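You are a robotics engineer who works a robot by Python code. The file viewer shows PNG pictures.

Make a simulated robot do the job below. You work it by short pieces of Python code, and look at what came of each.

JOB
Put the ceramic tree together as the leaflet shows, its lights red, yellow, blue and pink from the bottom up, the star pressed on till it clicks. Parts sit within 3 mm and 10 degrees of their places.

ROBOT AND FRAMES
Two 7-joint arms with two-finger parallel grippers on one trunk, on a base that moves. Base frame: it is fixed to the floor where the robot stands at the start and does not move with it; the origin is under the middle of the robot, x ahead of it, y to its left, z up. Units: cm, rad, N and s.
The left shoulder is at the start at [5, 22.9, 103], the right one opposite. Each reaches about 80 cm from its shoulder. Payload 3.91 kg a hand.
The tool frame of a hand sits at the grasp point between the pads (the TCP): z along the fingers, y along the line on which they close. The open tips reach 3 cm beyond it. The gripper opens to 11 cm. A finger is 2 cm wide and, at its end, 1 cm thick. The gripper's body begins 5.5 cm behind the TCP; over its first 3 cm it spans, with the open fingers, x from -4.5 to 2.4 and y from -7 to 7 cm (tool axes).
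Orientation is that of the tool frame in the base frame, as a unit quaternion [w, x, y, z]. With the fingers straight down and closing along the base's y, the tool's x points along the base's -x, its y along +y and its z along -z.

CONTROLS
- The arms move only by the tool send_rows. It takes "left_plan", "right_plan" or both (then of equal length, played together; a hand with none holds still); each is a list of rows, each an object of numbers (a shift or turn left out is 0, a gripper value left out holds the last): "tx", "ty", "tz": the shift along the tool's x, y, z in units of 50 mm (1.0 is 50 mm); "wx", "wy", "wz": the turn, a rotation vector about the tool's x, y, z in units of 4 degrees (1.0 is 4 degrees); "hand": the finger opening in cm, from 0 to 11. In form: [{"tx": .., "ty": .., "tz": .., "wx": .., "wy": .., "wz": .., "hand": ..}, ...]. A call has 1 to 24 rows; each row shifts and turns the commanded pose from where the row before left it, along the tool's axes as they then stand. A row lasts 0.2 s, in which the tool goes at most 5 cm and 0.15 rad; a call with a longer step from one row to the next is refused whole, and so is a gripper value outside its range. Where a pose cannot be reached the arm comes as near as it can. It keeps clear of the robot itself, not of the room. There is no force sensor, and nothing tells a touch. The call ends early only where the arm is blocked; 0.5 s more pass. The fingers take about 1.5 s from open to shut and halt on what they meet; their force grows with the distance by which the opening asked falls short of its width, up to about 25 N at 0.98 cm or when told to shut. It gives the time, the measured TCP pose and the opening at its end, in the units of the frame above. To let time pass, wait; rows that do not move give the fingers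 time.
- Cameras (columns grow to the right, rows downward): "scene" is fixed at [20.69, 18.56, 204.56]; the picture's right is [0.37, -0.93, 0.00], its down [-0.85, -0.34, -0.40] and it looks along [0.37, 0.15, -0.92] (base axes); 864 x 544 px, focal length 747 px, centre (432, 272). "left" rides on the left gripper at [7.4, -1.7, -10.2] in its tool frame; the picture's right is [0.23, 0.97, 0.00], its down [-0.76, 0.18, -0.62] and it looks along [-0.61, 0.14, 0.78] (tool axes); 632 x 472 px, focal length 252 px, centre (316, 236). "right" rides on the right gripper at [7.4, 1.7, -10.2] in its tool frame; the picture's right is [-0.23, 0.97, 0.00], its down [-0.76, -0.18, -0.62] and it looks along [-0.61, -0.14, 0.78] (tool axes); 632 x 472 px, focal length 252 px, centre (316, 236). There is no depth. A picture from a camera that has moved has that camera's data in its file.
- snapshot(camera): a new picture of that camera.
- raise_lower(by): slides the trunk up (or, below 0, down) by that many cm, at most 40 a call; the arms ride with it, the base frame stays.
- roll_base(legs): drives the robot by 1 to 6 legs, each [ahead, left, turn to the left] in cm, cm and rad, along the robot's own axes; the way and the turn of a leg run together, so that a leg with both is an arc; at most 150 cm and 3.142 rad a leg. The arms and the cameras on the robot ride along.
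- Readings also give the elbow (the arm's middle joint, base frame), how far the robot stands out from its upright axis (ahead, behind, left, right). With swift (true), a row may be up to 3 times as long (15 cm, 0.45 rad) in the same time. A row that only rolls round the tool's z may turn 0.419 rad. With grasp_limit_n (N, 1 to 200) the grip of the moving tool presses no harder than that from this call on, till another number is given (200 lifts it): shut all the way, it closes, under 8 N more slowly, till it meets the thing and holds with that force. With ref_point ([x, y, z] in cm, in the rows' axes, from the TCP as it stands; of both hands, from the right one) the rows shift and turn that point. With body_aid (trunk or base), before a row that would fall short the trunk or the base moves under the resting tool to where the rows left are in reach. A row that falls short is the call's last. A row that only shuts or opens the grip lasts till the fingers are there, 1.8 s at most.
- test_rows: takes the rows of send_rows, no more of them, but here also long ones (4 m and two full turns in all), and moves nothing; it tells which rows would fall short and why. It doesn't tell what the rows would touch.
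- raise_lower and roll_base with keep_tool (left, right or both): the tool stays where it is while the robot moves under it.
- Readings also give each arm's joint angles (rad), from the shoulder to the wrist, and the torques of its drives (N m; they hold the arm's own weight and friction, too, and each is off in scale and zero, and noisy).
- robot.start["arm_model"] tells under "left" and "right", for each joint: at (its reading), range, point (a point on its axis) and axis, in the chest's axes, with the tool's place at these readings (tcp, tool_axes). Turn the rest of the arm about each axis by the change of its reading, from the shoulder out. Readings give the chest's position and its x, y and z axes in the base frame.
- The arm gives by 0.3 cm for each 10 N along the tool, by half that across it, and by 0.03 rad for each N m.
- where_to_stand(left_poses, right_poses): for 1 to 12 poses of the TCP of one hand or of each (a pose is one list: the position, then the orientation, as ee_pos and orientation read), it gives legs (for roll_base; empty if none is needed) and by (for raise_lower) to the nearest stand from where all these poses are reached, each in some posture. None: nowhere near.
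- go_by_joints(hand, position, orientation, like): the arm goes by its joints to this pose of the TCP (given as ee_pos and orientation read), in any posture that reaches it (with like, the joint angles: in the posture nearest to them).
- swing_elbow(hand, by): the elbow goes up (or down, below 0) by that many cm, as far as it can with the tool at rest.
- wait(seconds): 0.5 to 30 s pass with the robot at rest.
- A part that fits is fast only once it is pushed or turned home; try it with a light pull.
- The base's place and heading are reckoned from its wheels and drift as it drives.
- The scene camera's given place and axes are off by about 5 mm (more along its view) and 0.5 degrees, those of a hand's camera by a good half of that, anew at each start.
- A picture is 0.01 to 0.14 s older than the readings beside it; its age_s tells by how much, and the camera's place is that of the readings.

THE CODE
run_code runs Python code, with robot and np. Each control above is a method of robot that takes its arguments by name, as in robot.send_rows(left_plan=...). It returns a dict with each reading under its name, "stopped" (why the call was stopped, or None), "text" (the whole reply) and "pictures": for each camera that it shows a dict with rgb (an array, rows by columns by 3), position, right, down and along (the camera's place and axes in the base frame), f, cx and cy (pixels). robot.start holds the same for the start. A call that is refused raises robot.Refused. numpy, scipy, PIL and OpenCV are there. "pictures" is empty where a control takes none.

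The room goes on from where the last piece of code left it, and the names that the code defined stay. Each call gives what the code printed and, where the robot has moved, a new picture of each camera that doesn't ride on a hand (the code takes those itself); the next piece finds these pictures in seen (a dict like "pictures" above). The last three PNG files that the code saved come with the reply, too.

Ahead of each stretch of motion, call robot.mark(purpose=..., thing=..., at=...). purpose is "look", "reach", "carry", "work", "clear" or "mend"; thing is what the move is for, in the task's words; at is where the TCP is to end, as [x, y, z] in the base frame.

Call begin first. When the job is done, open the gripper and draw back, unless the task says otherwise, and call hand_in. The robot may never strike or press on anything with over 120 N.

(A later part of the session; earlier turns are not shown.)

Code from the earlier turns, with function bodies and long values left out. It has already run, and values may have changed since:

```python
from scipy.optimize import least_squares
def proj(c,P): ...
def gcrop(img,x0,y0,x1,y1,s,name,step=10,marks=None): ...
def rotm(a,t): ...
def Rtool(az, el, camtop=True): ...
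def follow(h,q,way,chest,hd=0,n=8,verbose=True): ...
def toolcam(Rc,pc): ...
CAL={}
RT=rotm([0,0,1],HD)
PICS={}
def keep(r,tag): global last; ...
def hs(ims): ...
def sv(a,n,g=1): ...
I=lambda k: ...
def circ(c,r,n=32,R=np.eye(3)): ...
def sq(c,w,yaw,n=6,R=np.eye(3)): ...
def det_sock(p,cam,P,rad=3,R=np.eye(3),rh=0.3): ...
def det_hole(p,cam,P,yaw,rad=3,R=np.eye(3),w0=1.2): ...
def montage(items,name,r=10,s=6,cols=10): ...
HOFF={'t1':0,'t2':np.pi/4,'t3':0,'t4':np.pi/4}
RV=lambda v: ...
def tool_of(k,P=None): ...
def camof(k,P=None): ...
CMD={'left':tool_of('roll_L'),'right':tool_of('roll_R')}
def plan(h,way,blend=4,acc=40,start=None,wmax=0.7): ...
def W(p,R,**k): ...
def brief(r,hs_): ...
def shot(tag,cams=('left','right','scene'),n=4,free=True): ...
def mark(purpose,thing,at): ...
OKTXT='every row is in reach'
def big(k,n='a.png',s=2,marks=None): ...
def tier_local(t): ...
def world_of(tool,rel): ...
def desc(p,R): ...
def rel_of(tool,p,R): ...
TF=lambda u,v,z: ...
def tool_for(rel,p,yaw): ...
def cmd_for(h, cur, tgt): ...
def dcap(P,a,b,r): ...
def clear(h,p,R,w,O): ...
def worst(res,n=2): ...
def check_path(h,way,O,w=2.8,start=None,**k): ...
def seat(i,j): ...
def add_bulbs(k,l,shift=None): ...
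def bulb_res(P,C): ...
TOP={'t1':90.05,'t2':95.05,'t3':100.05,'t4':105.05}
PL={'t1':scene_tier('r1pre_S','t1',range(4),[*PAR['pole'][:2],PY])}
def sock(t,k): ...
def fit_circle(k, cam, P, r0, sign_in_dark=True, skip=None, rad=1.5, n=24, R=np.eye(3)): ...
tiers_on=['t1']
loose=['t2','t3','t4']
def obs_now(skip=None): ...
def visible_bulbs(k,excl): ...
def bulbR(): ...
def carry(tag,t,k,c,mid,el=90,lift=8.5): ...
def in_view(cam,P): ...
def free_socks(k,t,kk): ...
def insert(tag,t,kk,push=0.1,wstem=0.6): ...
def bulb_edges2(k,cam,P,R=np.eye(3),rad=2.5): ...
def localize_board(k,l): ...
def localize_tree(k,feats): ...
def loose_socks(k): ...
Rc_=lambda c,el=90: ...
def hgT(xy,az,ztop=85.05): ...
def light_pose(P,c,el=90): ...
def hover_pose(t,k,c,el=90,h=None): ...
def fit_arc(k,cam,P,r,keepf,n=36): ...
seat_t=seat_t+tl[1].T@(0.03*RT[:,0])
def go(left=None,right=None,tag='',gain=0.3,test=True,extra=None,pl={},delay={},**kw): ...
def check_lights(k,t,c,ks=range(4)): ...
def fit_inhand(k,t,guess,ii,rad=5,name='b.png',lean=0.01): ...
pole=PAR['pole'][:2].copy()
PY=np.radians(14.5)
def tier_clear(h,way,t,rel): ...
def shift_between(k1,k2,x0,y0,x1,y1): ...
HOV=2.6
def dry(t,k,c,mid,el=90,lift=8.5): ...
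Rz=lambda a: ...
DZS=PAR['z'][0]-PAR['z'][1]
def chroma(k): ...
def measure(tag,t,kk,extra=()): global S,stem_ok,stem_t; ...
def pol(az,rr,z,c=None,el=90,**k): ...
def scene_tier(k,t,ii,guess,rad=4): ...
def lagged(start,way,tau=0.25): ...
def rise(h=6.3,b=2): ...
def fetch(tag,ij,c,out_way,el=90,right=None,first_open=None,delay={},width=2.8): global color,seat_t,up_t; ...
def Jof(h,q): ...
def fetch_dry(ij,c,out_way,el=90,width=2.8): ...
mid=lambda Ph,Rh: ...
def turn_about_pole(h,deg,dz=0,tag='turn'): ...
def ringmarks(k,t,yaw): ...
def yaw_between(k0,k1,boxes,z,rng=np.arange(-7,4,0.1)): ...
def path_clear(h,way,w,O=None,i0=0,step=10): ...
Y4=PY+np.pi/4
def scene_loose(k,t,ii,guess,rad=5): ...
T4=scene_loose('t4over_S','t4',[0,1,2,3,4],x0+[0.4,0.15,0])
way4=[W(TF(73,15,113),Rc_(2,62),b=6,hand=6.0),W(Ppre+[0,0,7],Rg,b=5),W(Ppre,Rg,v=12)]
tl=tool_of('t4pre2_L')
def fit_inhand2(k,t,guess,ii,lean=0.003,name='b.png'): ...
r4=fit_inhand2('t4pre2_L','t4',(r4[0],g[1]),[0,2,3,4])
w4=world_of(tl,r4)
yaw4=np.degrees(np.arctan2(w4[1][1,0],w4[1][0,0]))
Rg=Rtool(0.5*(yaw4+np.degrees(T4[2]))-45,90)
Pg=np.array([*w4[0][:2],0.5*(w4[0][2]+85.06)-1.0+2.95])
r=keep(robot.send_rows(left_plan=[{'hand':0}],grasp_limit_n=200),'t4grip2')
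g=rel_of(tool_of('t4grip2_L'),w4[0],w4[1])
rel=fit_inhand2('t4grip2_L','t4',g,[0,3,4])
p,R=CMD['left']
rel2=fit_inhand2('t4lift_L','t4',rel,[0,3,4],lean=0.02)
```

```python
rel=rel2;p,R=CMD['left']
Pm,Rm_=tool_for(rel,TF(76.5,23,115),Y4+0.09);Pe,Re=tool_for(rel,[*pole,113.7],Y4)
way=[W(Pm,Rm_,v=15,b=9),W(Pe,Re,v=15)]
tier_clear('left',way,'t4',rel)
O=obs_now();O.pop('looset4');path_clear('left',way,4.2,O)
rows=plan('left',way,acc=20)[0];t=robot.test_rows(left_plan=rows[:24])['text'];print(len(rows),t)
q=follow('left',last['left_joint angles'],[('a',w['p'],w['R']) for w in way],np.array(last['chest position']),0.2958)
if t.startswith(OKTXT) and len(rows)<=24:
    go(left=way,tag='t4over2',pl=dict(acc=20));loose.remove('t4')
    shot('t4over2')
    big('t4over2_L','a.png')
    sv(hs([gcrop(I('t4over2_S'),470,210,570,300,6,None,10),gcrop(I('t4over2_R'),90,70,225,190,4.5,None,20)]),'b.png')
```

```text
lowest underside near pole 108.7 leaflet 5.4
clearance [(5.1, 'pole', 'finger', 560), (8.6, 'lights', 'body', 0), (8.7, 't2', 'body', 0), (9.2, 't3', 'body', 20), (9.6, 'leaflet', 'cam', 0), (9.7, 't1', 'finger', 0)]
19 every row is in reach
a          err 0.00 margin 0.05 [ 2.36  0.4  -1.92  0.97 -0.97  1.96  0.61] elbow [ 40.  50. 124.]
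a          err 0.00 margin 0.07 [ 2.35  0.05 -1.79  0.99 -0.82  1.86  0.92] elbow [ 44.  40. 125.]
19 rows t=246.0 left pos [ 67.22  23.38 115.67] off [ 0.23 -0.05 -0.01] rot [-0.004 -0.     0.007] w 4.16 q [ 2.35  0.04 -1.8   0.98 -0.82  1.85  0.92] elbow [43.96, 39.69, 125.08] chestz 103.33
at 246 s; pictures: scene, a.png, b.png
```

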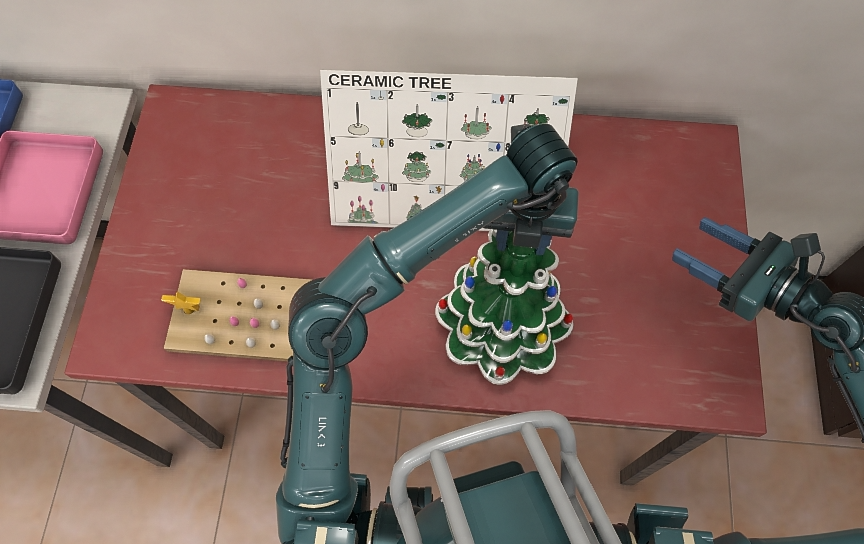

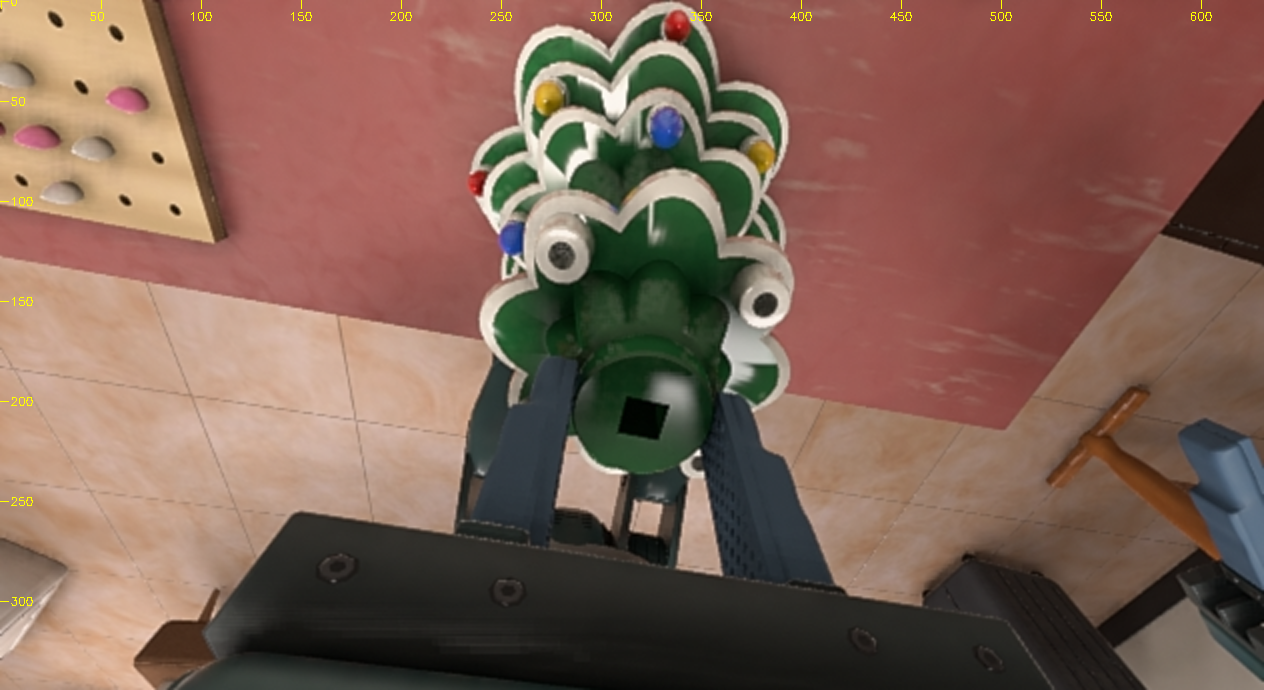

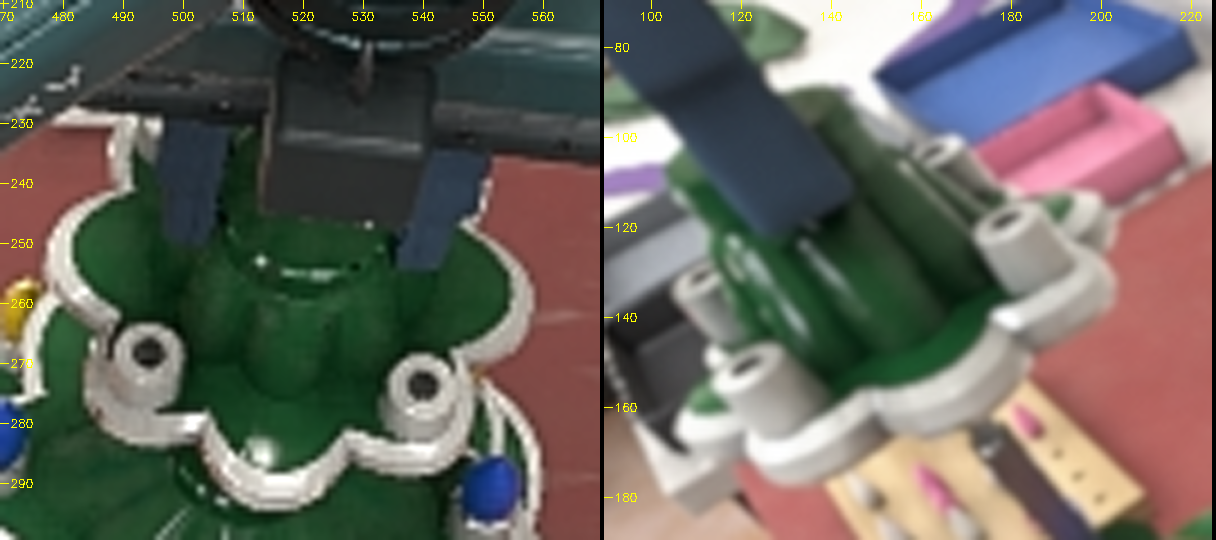

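```python
# the right camera's offset near the tree, from t3's sockets in an earlier picture, then tracked by the background
kR0='b1grip_R';cam0=camof(kR0);offs=[]
for j in (0,2):
    P=np.array([67.064+6.34*np.cos(np.radians(14.47)+j*np.pi/2),23.454+6.34*np.sin(np.radians(14.47)+j*np.pi/2),TOP['t3']+DZS]);uv=det_sock(PICS[kR0],cam0,P,3)[0];offs.append(uv-proj(cam0,P)[0])
print('right cam residuals',np.round(offs,2))
def pin_marks(k):
    cam=camof(k);m=[(*u,(255,0,0)) for z in (100.3,105.45) for u in proj(cam,sq(np.array([*pole,z]),1.11,PY,2,np.eye(3)))]
    return m+[(*u,(0,255,0)) for z in (106.2,107.1) for u in proj(cam,circ(np.array([*pole,z]),0.42,8))]
def sock_marks(k,pose,t='t4'):
    cam=camof(k);return [(*u,(255,255,0)) for P in pose[0]+tier_local(t)[:4]@pose[1].T for u in proj(cam,circ(P,0.36,8))]
tl=tool_of('t4over2_L');rel=fit_inhand2('t4over2_L','t4',rel,[0,3,4],lean=0.01,name=None);cur0=world_of(tl,rel);print(desc(*cur0))
sv(hs([gcrop(I('t4pre2_R'),160,145,210,205,10,None,10,pin_marks('t4pre2_R')),gcrop(I('t4over2_R'),110,100,210,200,7,None,10,pin_marks('t4over2_R')+sock_marks('t4over2_R',cur0))]),'a.png')
```

```text
right cam residuals [[-0.35 -0.04]
 [-0.63 -0.03]]
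in hand [ 0.007 -0.008  1.986] res [ 0.1  0.   0.  -0.1 -0.1  0.  -0.1  0.1 -0. ] hole yaw off -0.3
hub [ 67.13  23.43 113.68] yaw 59.7 axis lean deg [0.05 0.1 ]
at 246 s; pictures: a.png
```

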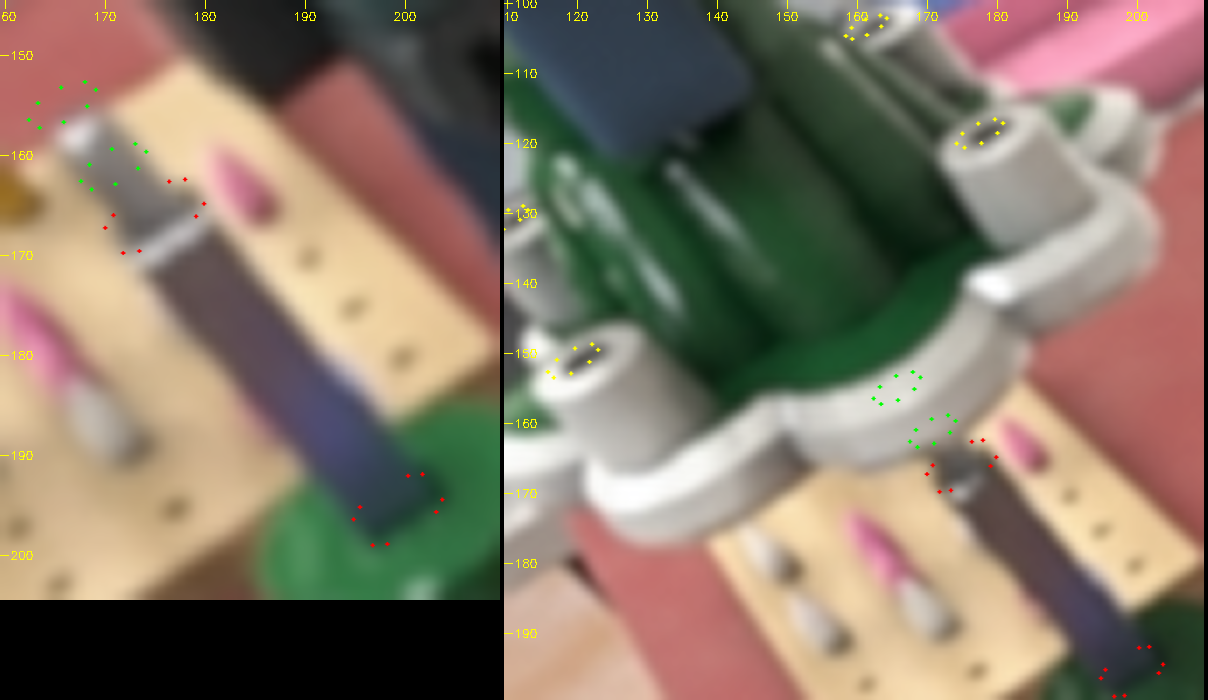

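```python
OFF0=np.mean(offs,0)
def right_off(k):
    # image offset of the parked right camera, by the blue light at the far socket
    d=shift_between('t4pre_R',k,232,168,256,198);return d
P0=sock('t3',0)
d0=shift_between('b1grip_R','t4pre_R',248,60,400,170)   # leaflet, a still background
dp=proj(camof('t4pre_R'),TF(95,15,93))[0]-proj(cam0,TF(95,15,93))[0]
OFFR=OFF0+(d0-dp);print(d0,dp,OFFR)
def offR(k):
    Q=TF(95,5,93);d=shift_between('t4pre_R',k,300,70,400,165);return OFFR+d-(proj(camof(k),Q)[0]-proj(camof('t4pre_R'),Q)[0])
def check4(tag,scene=(1,2),right=(2,3),show=True):
    global rel
    tl=tool_of(tag+'_L');rel=fit_inhand2(tag+'_L','t4',rel,[0,3,4],lean=0.01,name=None);p0,R0=world_of(tl,rel);print('by reading',desc(p0,R0))
    Lp=tier_local('t4');ob=[];items=[];oR=offR(tag+'_R')
    for k,ii,sg,of in ((tag+'_S',scene,0.2,np.zeros(2)),(tag+'_R',right,0.4,oR)):
        cam=camof(k)
        for i in ii:
            P=p0+R0@Lp[i];uv=det_sock(PICS[k],cam,P,3,R0)[0];ob.append((cam,i,uv-of,sg));items.append((k,f'{i}',uv,proj(cam,P)[0]))
    f=lambda x:np.concatenate([(proj(c,p0+x[:3]+RV(x[3:])@R0@Lp[i])[0]-uv)/sg for c,i,uv,sg in ob]+[x[:3]/[0.2,0.2,0.1],x[3:]/[0.003,0.003,0.006]])
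    o=least_squares(f,np.zeros(6),loss='soft_l1',f_scale=2);cur=(p0+o.x[:3],RV(o.x[3:])@R0)
    bottom=cur[0]-5.1*cur[1][:,2]
    print('by pictures',desc(*cur),'bottom off pole',(bottom[:2]-pole).round(3),'res',o.fun[:-6].round(1),'offR',oR.round(2),'torques',last['left_joint torques'])
    if show: montage(items,'c.png')
    return cur
cur=check4('t4over2')
```

```text
[0.06 0.08] [ 0.032 -0.019] [-0.46   0.064]
in hand [ 0.008 -0.008  1.984] res [ 0. -0. -0. -0. -0.  0. -0.  0. -0.] hole yaw off -0.3
by reading hub [ 67.13  23.43 113.68] yaw 59.6 axis lean deg [0.08 0.09]
by pictures hub [ 67.23  23.56 113.58] yaw 59.7 axis lean deg [0.05 0.06] bottom off pole [0.225 0.101] res [ 0.1 -0.1 -0.1 -0.8 -1.1  0.9  0.2  0.1] offR [-0.5  -0.08] torques [12.79, 3.13, 3.27, -3.37, -0.05, 0.05, -0.07]
at 246 s; pictures: c.png
```

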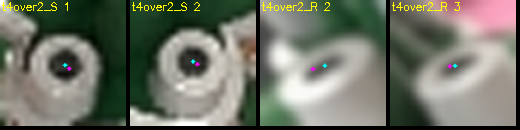

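```python
Rw=rotm([0,0,1],Y4);tx=pole-[0.01,0]
Pa,Ra=cmd_for('left',cur,(np.array([*tx,112.9]),Rw))
go(left=[W(Pa,Ra,v=4,b=0.2),W(Pa-[0,0,2.0],Ra,v=4)],tag='t4pin',gain=0)
shot('t4pin');cur=check4('t4pin')
big('t4pin_L','a.png')
```

```text
4 rows t=247.3 left pos [ 66.83  23.4  113.27] off [0.01 0.09 0.27] rot [-0.004  0.003  0.001] w 4.16 q [ 2.35  0.09 -1.83  1.11 -0.81  1.77  0.95] elbow [43.52, 41.02, 124.91] chestz 103.34 
in hand [ 0.009 -0.006  1.986] res [ 0.1 -0.  -0.1 -0.1 -0.   0.1  0.   0.1 -0. ] hole yaw off -0.4
by reading hub [ 66.81  23.39 111.16] yaw 59.3 axis lean deg [0.18 0.1 ]
by pictures hub [ 66.95  23.53 110.98] yaw 59.3 axis lean deg [0.17 0.07] bottom off pole [-0.062  0.072] res [ 0.2 -0.1 -0.1 -0.2 -1.   0.5  0.4 -0.4] offR [-0.22 -0.26] torques [12.37, 2.95, 3.63, -3.28, -0.08, -0.13, -0.05]
at 247 s; pictures: scene, c.png, a.png
```

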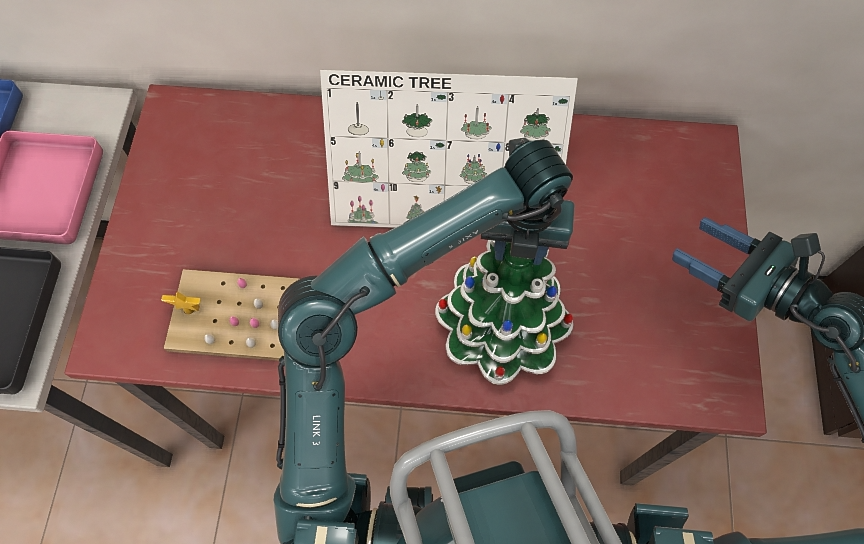

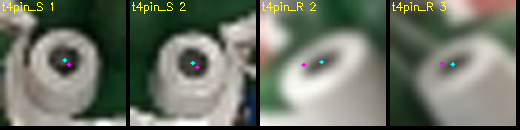

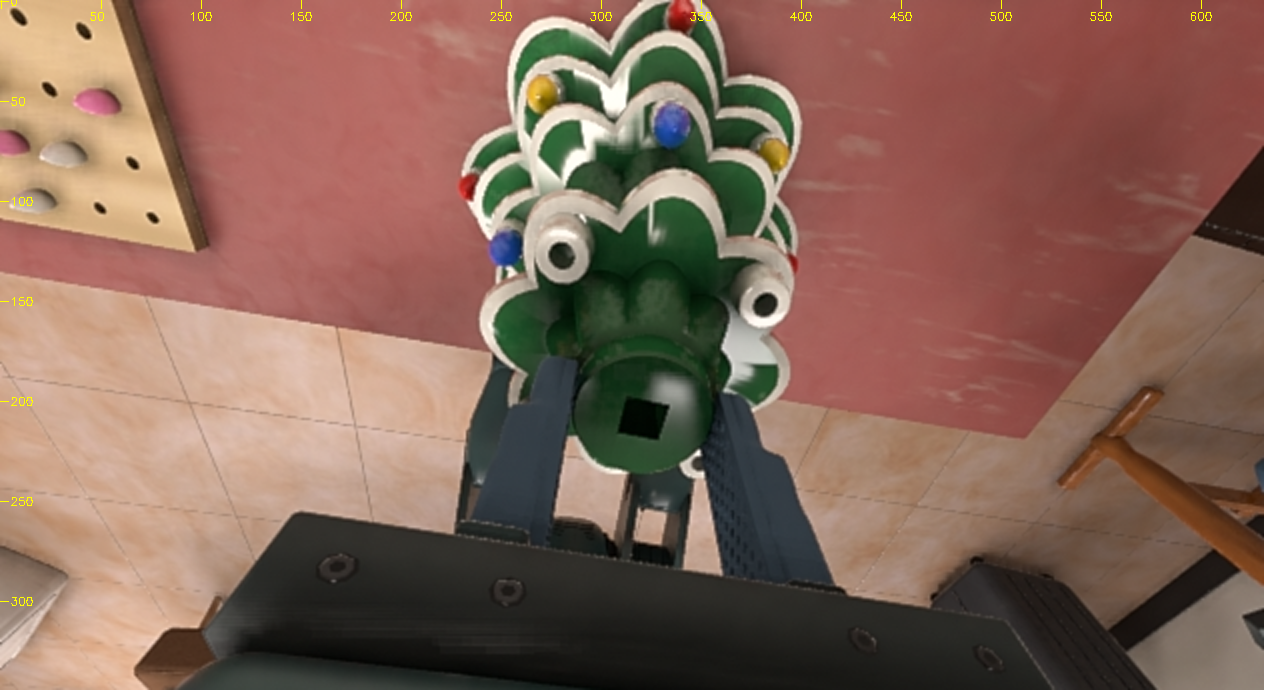

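```python
p,R=CMD['left'];d=0.8*(tx-(cur[0]-5.1*cur[1][:,2])[:2])
go(left=[W(p+[d[0],d[1],-0.3],R,v=2,b=0.1),W(p+[d[0],d[1],-1.15],R,v=2)],tag='t4sh',gain=0)
shot('t4sh');cur=check4('t4sh',show=False)
```

```text
4 rows t=248.6 left pos [ 66.9   23.4  111.93] off [0.04 0.15 0.08] rot [-0.004  0.001  0.001] w 4.16 q [ 2.34  0.09 -1.83  1.14 -0.81  1.74  0.97] elbow [43.62, 41.38, 124.26] chestz 103.34 
in hand [ 0.011 -0.005  1.982] res [ 0. -0. -0. -0. -0.  0. -0.  0. -0.] hole yaw off -0.5
by reading hub [ 66.89  23.34 109.95] yaw 59.3 axis lean deg [0.15 0.11]
by pictures hub [ 66.99  23.44 109.87] yaw 59.3 axis lean deg [0.14 0.09] bottom off pole [-0.021 -0.019] res [ 0.6  0.  -0.5 -0.6 -0.8  0.7  0.1 -0.1] offR [-0.11 -0.16] torques [12.59, 2.25, 3.7, -3.42, -0.02, 0.03, -0.03]
at 249 s; pictures: scene
```

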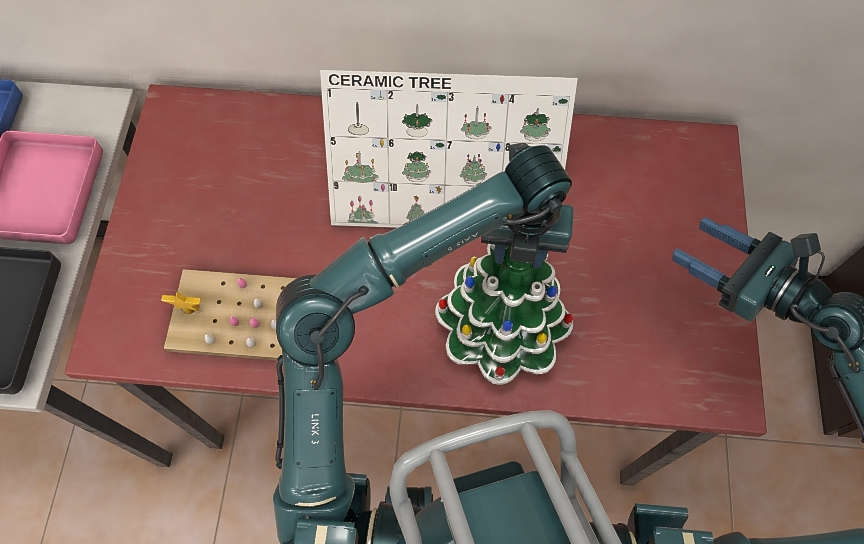

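```python
p,R=CMD['left'];dz=TOP['t4']-0.17-cur[0][2]
go(left=[W(p+[0,0,dz+0.9],R,v=7,b=0),W(p+[0,0,dz],R,v=2)],tag='t4down',gain=0)
shot('t4down')
rel0=rel
tl=tool_of('t4down_L');rel=fit_inhand2('t4down_L','t4',rel,[0,3],lean=0.01,name=None) if False else rel
cur=check4('t4down',right=(2,),show=True)
big('t4down_L','a.png');big('t4down_R','b.png')
```

```text
6 rows t=250.1 left pos [ 66.85  23.31 107.6 ] off [-0.01  0.06  0.39] rot [-0.004  0.001  0.001] w 4.16 q [ 2.29  0.13 -1.86  1.28 -0.85  1.63  1.02] elbow [44.2, 43.04, 123.18] chestz 103.36 
in hand [0.022 0.049 1.884] res [-0.9  0.4  0.9  0.8  0.  -6.  -2.8 -0.6 -0. ] hole yaw off -3.6
by reading hub [ 66.86  23.29 105.62] yaw 58.8 axis lean deg [ 0.2  -1.55]
by pictures hub [ 66.99  23.36 105.6 ] yaw 59.3 axis lean deg [ 0.19 -1.52] bottom off pole [-0.024  0.045] res [ 1.  -1.  -1.1  0.1 -0.8  1.4] offR [-0.03  0.02] torques [9.69, 0.99, 2.63, -1.79, 0.09, -0.02, -0.01]
at 250 s; pictures: scene, c.png, a.png, b.png
```

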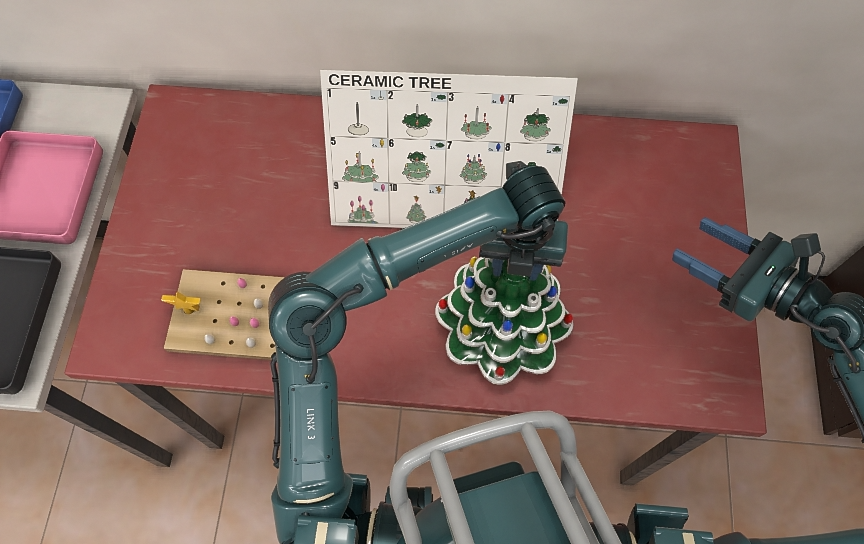

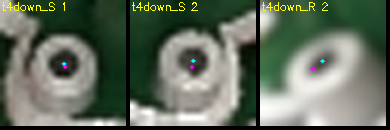

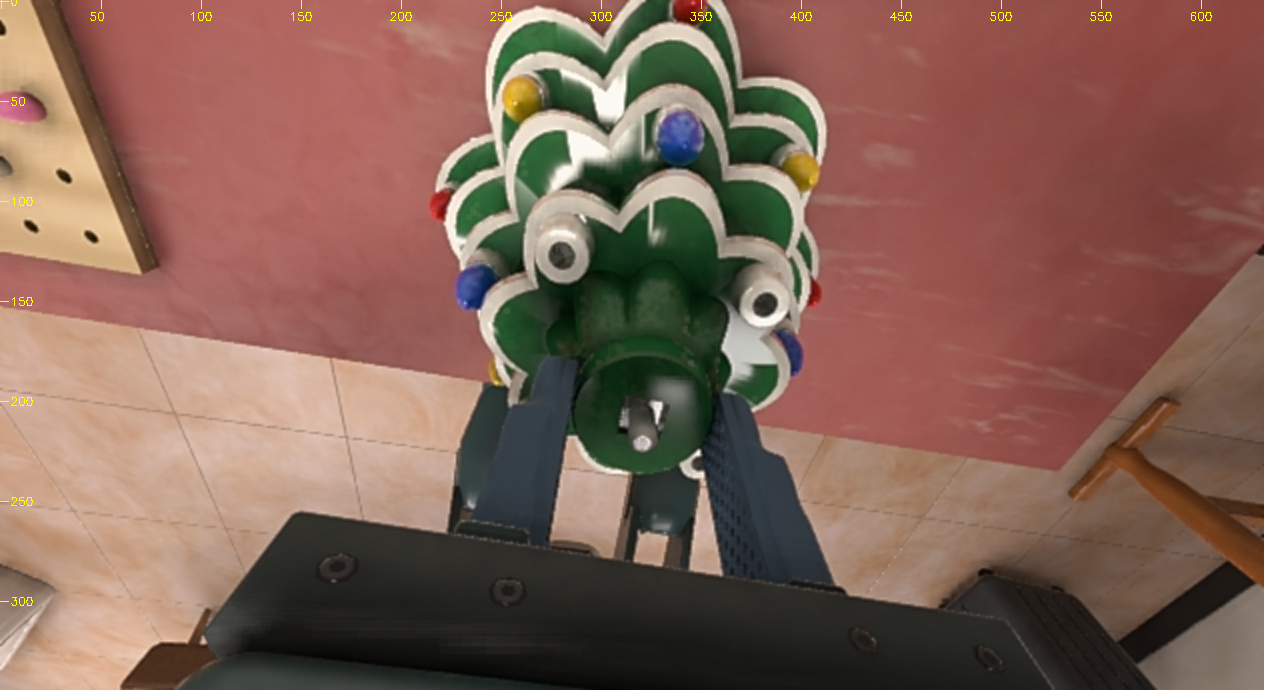

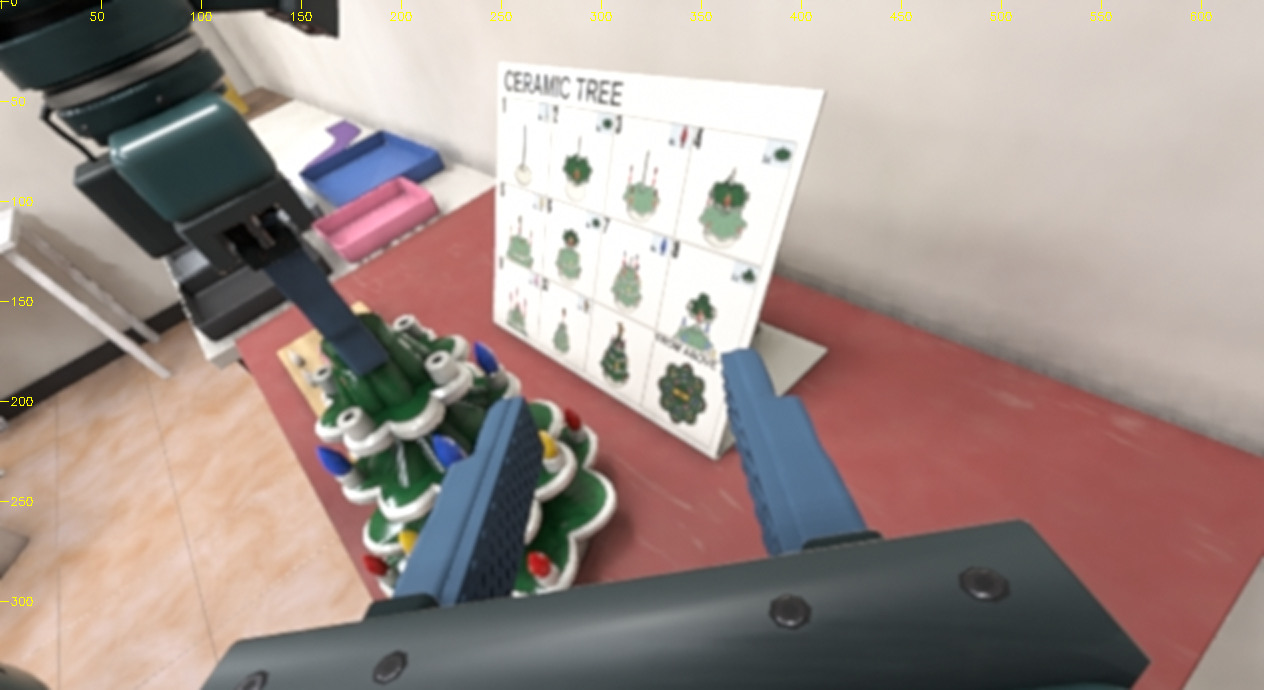

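```python
rel=rel0;w=world_of(tool_of('t4down_L'),rel);print(desc(*w))
tiers_on.append('t4');PL['t4']=np.array([*pole,Y4])
p,R=CMD['left']
ow=[W(p+[0,0,3.0],R,v=8,b=0),W(p+[0,0,6.0],R,v=14,b=2.5),W(TF(70,17,111),Rc_(12,90),b=6,hand=None)]
Pk,Rk=light_pose(seat(1,1),45,90)
O=obs_now();path_clear('left',ow+[W(Pk+[0,0,8.5],Rk,b=3.5),W(Pk,Rk)],lambda s:5.4 if s<3 else 2.8,O)
fetch_dry((1,1),45,ow)
```

```text
hub [ 66.84  23.34 105.52] yaw 59.3 axis lean deg [0.14 0.1 ]
clearance [(0.5, 't4', 'finger', 0), (1.8, 'pole', 'finger', 0), (3.6, 'star', 'finger', 580), (4.0, 't3', 'finger', 0), (4.5, 'lights', 'finger', 0), (9.0, 't2', 'finger', 0)]
clearance [(-0.2, 't4', 'finger', 0), (0.5, 'pole', 'finger', 0), (0.8, 'board bulbs', 'finger', 584), (3.6, 'star', 'finger', 584), (3.9, 't3', 'finger', 0)]
21 every row is in reach
at 250 s; pictures: scene
```

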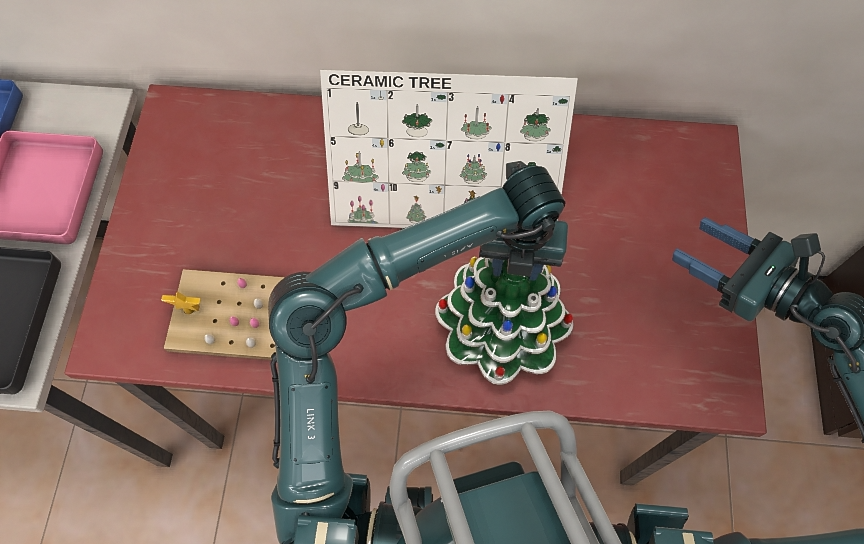

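```python
ow=[W(p+[0,0,3.0],R,v=8,b=0),W(p+[0,0,6.3],R,v=14,b=2.3),W(TF(70,17,111.5),Rc_(12,90),b=6,hand=2.8)]
fetch('p1',(1,1),45,ow,first_open='tier 4',width=5.5)
shot('p1grip',cams=('right',))
print(TOP['t4'],DZS)
PL['t4']=scene_tier('p1grip_S','t4',[0,1,2,3],[*pole,Y4])
sv(hs([gcrop(I('p1grip_S'),455,230,575,350,5,None,20,ringmarks('p1grip_S','t3',PY)+sock_marks('p1grip_S',(np.array([*pole,105.45]),rotm([0,0,1],Y4)))),gcrop(I('p1grip_R'),140,135,260,255,5,None,20,pin_marks('p1grip_R')+sock_marks('p1grip_R',(np.array([*pole,105.45]),rotm([0,0,1],Y4))))]),'a.png')
```

```text
path clearance [(-0.2, 't4', 'finger', 0), (0.5, 'pole', 'finger', 0), (3.6, 'star', 'finger', 588), (3.9, 't3', 'finger', 0)]
21 rows t=255.5 left pos [49.77 66.75 84.91] off [-0.1   0.03  0.04] rot [-0.001  0.006  0.001] w 2.84 q [ 2.11  1.39 -2.17  1.71 -1.48  1.5   1.09] elbow [20.21, 64.5, 106.04] chestz 103.33 
board fix [ 0.15   0.073 -0.098 -0.    -0.     0.   ] rms 0.78 bulbs 1 of 1
seat in tool [-0.097  0.011  3.196] width 1.36
105.4 -2.794923547537408
p1grip_S t4 placed [67.07  23.442] 59.07 res [ 0.12  0.1   0.12 -0.03 -0.13 -0.08 -0.13  0.06  0.14 -0.02]
at 257 s; pictures: scene, a.png
```

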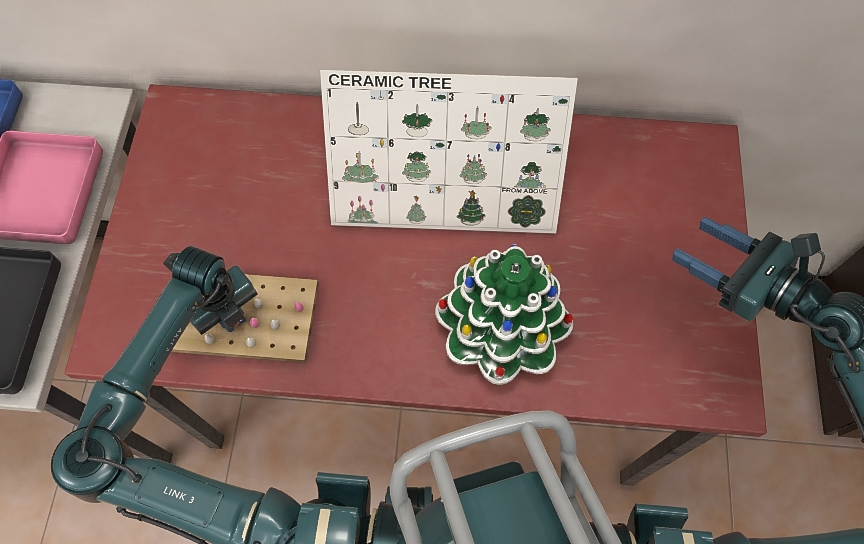

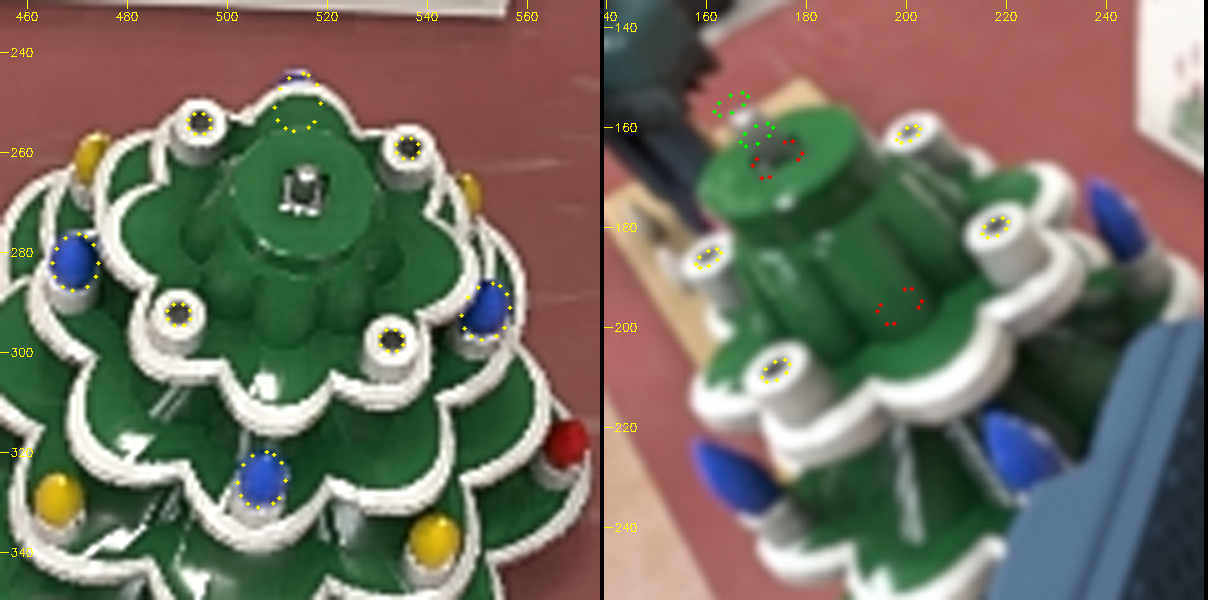

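```python
TOP['t4']=105.47;PL['t4']=scene_tier('p1grip_S','t4',[0,1,2,3],PL['t4'])
mid=lambda Ph,Rh:[W(Ph+RT@np.array([-0.5,10,2.0]),Rh,b=6),W(Ph+[0,0,2.0],Rh,b=2.0)]
dry('t4',0,42,mid)
def seat_clear(t,k,c,w=2.8):
    Ph,Rh=hover_pose(t,k,c);print('at seat',sorted([(v[0],n,v[1]) for n,v in clear('left',Ph-[0,0,HOV],Rh,w,obs_now()).items()])[:3])
seat_clear('t4',0,42)
```

```text
p1grip_S t4 placed [67.04  23.438] 59.07 res [ 0.11  0.08  0.1  -0.03 -0.11 -0.07 -0.11  0.04  0.08 -0.02]
path clearance [(2.0, 't4', 'finger', 588), (2.9, 'pole', 'finger', 588), (3.5, 'star', 'finger', 0), (6.5, 't3', 'finger', 588)]
16 every row is in reach
stem clearance [(3.9, 't4'), (5.1, 'pole'), (5.2, 'star')]
at seat [(1.0, 't4', 'finger'), (2.9, 'pole', 'finger'), (3.1, 'lights', 'finger')]
at 257 s; pictures: scene
```

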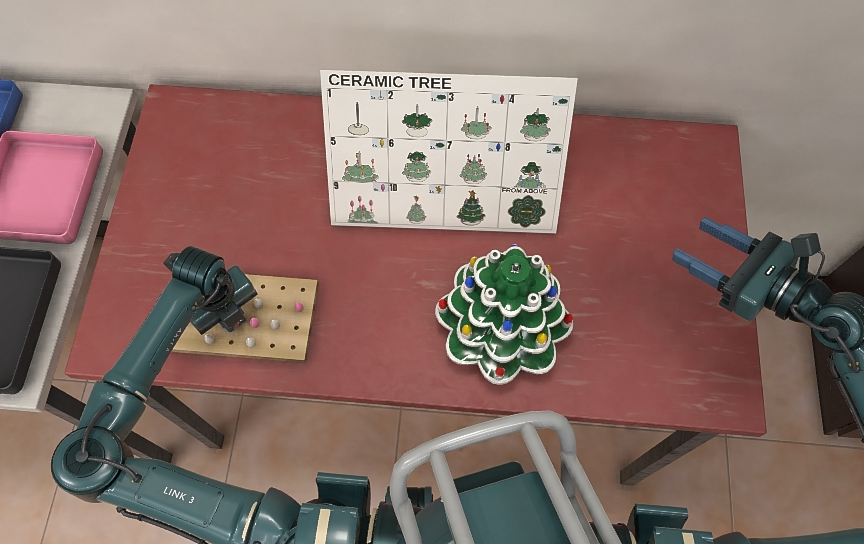

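```python
carry('p1','t4',0,42,mid)
measure('p1','t4',0,[])
```

```text
path clearance [(2.0, 't4', 'finger', 588), (2.9, 'pole', 'finger', 588), (3.5, 'star', 'finger', 0), (6.5, 't3', 'finger', 588)]
16 rows t=260.4 left pos [ 69.16  27.23 108.65] off [-0.19 -0.11  0.18] rot [-0.005 -0.003  0.003] w 1.36 q [ 2.22  0.17 -1.8   1.16 -0.95  1.73  1.71] elbow [45.22, 44.76, 121.62] chestz 103.33 
tree fix [ 0.093  0.245 -0.041  0.    -0.    -0.   ] res [-0.1 -0.1  0.2 -0.7]
hole r 0.374 rms 0.08 vs map [ 0. -0.  0.]; stem shift px [-0.4   0.28] cm [-0.026 -0.02   0.   ]
hole minus stem end [ 0.055 -0.168 -1.64 ]
at 260 s; pictures: scene, b.png, a.png
```

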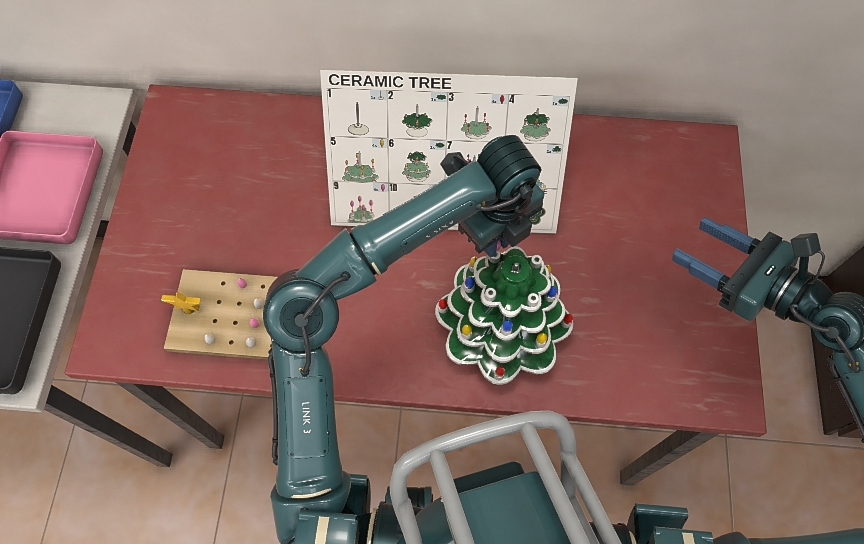

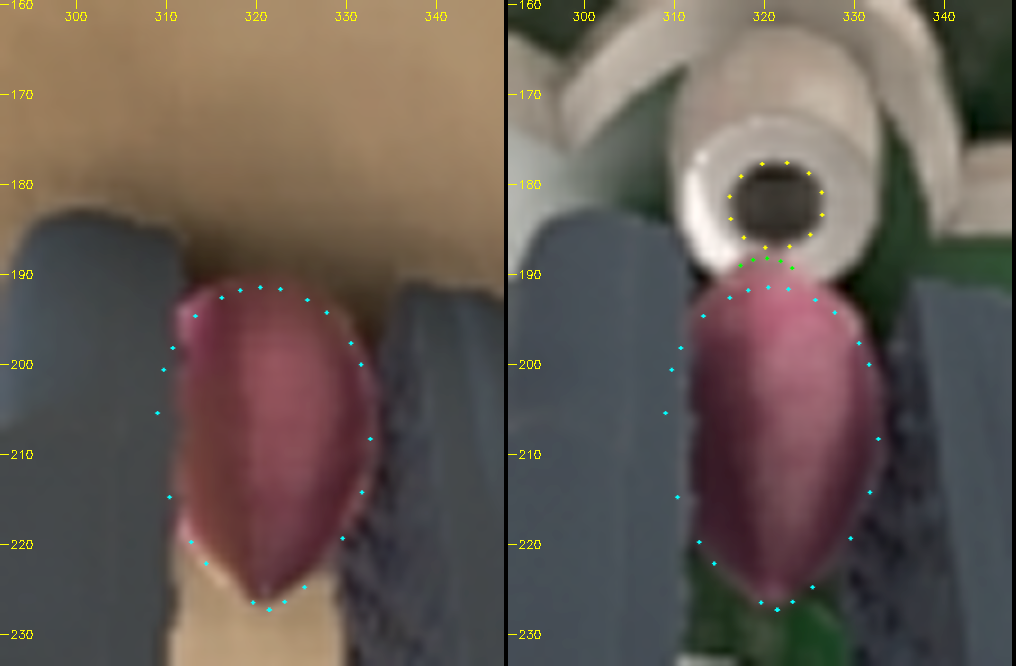

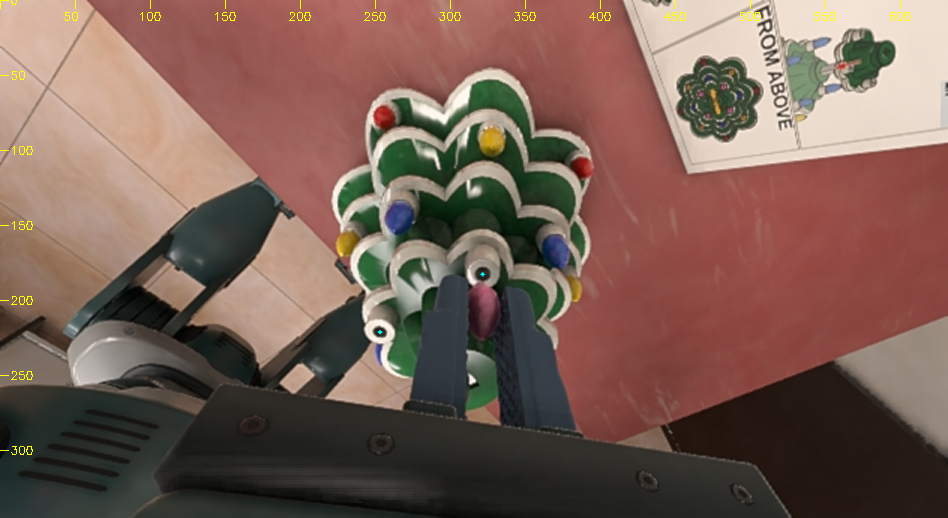

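```python
seat_t[0]+=0.04
ok=insert('p1','t4',0,push=0.05,wstem=0);print(ok)
p,R=CMD['left']
def rise2(h=6.3,b=2):
    p,R=CMD['left'];return [W(p+[0,0,3.6],R,v=7,b=0),W(p+[0,0,h],R,v=14,b=b)]
ow=rise2(5.8)+[W(TF(72.5,19,109),Rc_(43,90),b=6)]
fetch_dry((1,2),45,ow)
```

```text
5 rows t=261.6 left pos [ 69.18  27.23 106.08] off [-0.14 -0.08  0.26] rot [ 0.002 -0.003  0.003] w 1.36 q [ 2.19  0.19 -1.81  1.23 -0.97  1.67  1.74] elbow [45.2, 45.03, 120.86] chestz 103.33 
slip px 0 0 match 0.99 z over command 0.26 dtorque [-0.9 -0.5 -0.3  0.8  0.1  0.1  0. ]
True
clearance [(0.8, 'board bulbs', 'finger', 584), (0.9, 't4', 'finger', 0), (1.7, 'lights', 'finger', 40), (2.8, 'pole', 'finger', 0), (3.1, 't3', 'finger', 0)]
20 every row is in reach
at 262 s; pictures: scene, c.png
```

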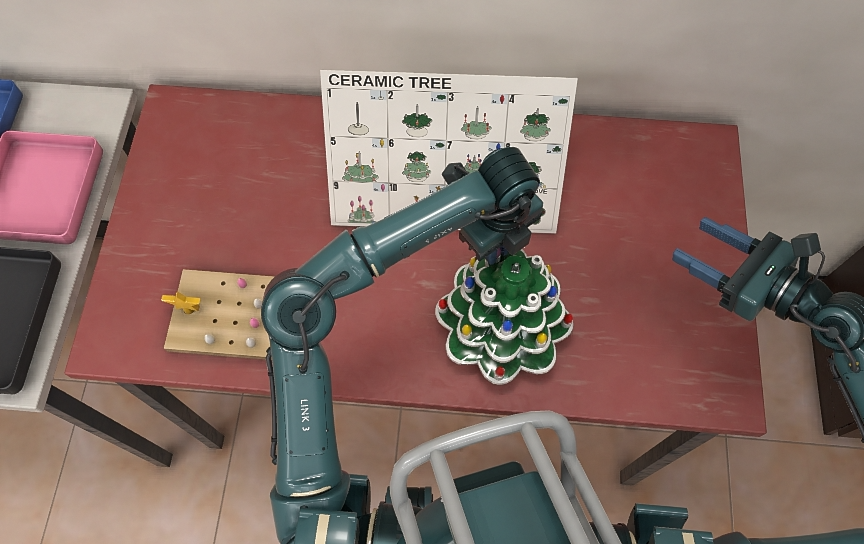

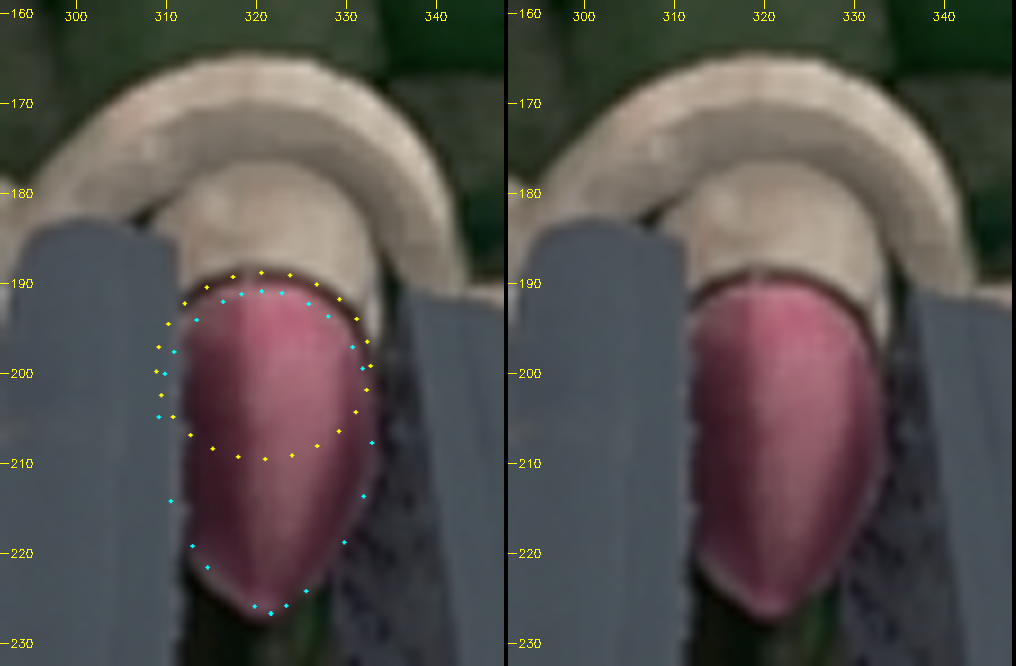

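```python
fetch('p2',(1,2),45,ow,first_open='pink light')
PL['t4']=scene_tier('p2grip_S','t4',[1,2,3],PL['t4'])
mid=lambda Ph,Rh:[W(TF(63.5,12,111.5),Rh,b=6),W(Ph+[0,0,2.8]+RT@np.array([-1.5,0.5,0]),Rh,b=2.5)]
dry('t4',2,42,mid);seat_clear('t4',2,42)
```

```text
path clearance [(0.7, 'lights', 'finger', 0), (0.9, 't4', 'finger', 0), (2.8, 'pole', 'finger', 0), (3.1, 't3', 'finger', 0)]
20 rows t=266.5 left pos [51.   63.26 84.99] off [ 0.07 -0.03  0.12] rot [ 0.003 -0.001 -0.004] w 2.8 q [ 2.01  1.36 -2.06  1.81 -1.5   1.5   1.21] elbow [20.84, 65.01, 106.17] chestz 103.4 
board fix [ 0.033 -0.016 -0.062 -0.     0.    -0.   ] rms 0.78 bulbs 1 of 2
seat in tool [ 0.043 -0.051  3.299] width 1.37
p2grip_S t4 placed [67.015 23.421] 58.61 res [ 0.15 -0.02 -0.11 -0.05 -0.06  0.08  0.03 -0.06]
path clearance [(2.1, 't4', 'finger', 588), (3.0, 'pole', 'finger', 588), (6.4, 'star', 'body', 0), (6.5, 't3', 'finger', 588)]
17 every row is in reach
stem clearance [(3.2, 't4'), (4.2, 'pole'), (6.4, 'lights')]
at seat [(0.9, 't4', 'finger'), (2.8, 'pole', 'finger'), (3.2, 'lights', 'finger')]
at 268 s; pictures: scene
```

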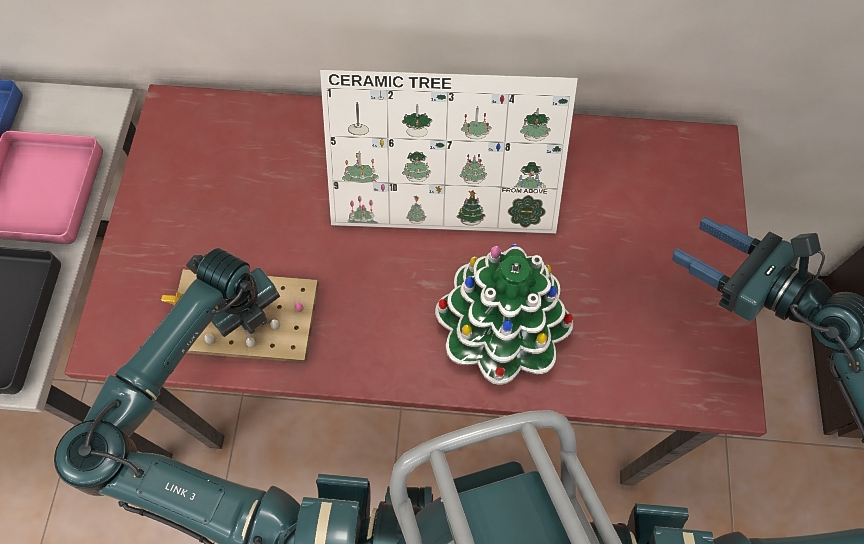

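```python
carry('p2','t4',2,42,mid)
measure('p2','t4',2,[])
```

```text
path clearance [(2.1, 't4', 'finger', 588), (3.0, 'pole', 'finger', 588), (6.4, 'star', 'body', 0), (6.5, 't3', 'finger', 588)]
17 rows t=271.8 left pos [ 64.45  19.47 108.73] off [-0.21 -0.14  0.16] rot [-0.     0.    -0.004] w 1.37 q [ 2.29  0.09 -1.76  1.3  -0.85  1.66  1.91] elbow [44.34, 41.49, 123.6] chestz 103.3 
tree fix [ 0.248  0.098 -0.111 -0.    -0.    -0.   ] res [ 0.1 -0.8  1.1  0.  -0.9 -0.1]
hole r 0.374 rms 0.11 vs map [-0.01 -0.03  0.  ]; stem shift px [0.08 0.05] cm [-0.002  0.006 -0.   ]
hole minus stem end [-0.083  0.005 -1.573]
at 272 s; pictures: scene, b.png, a.png
```

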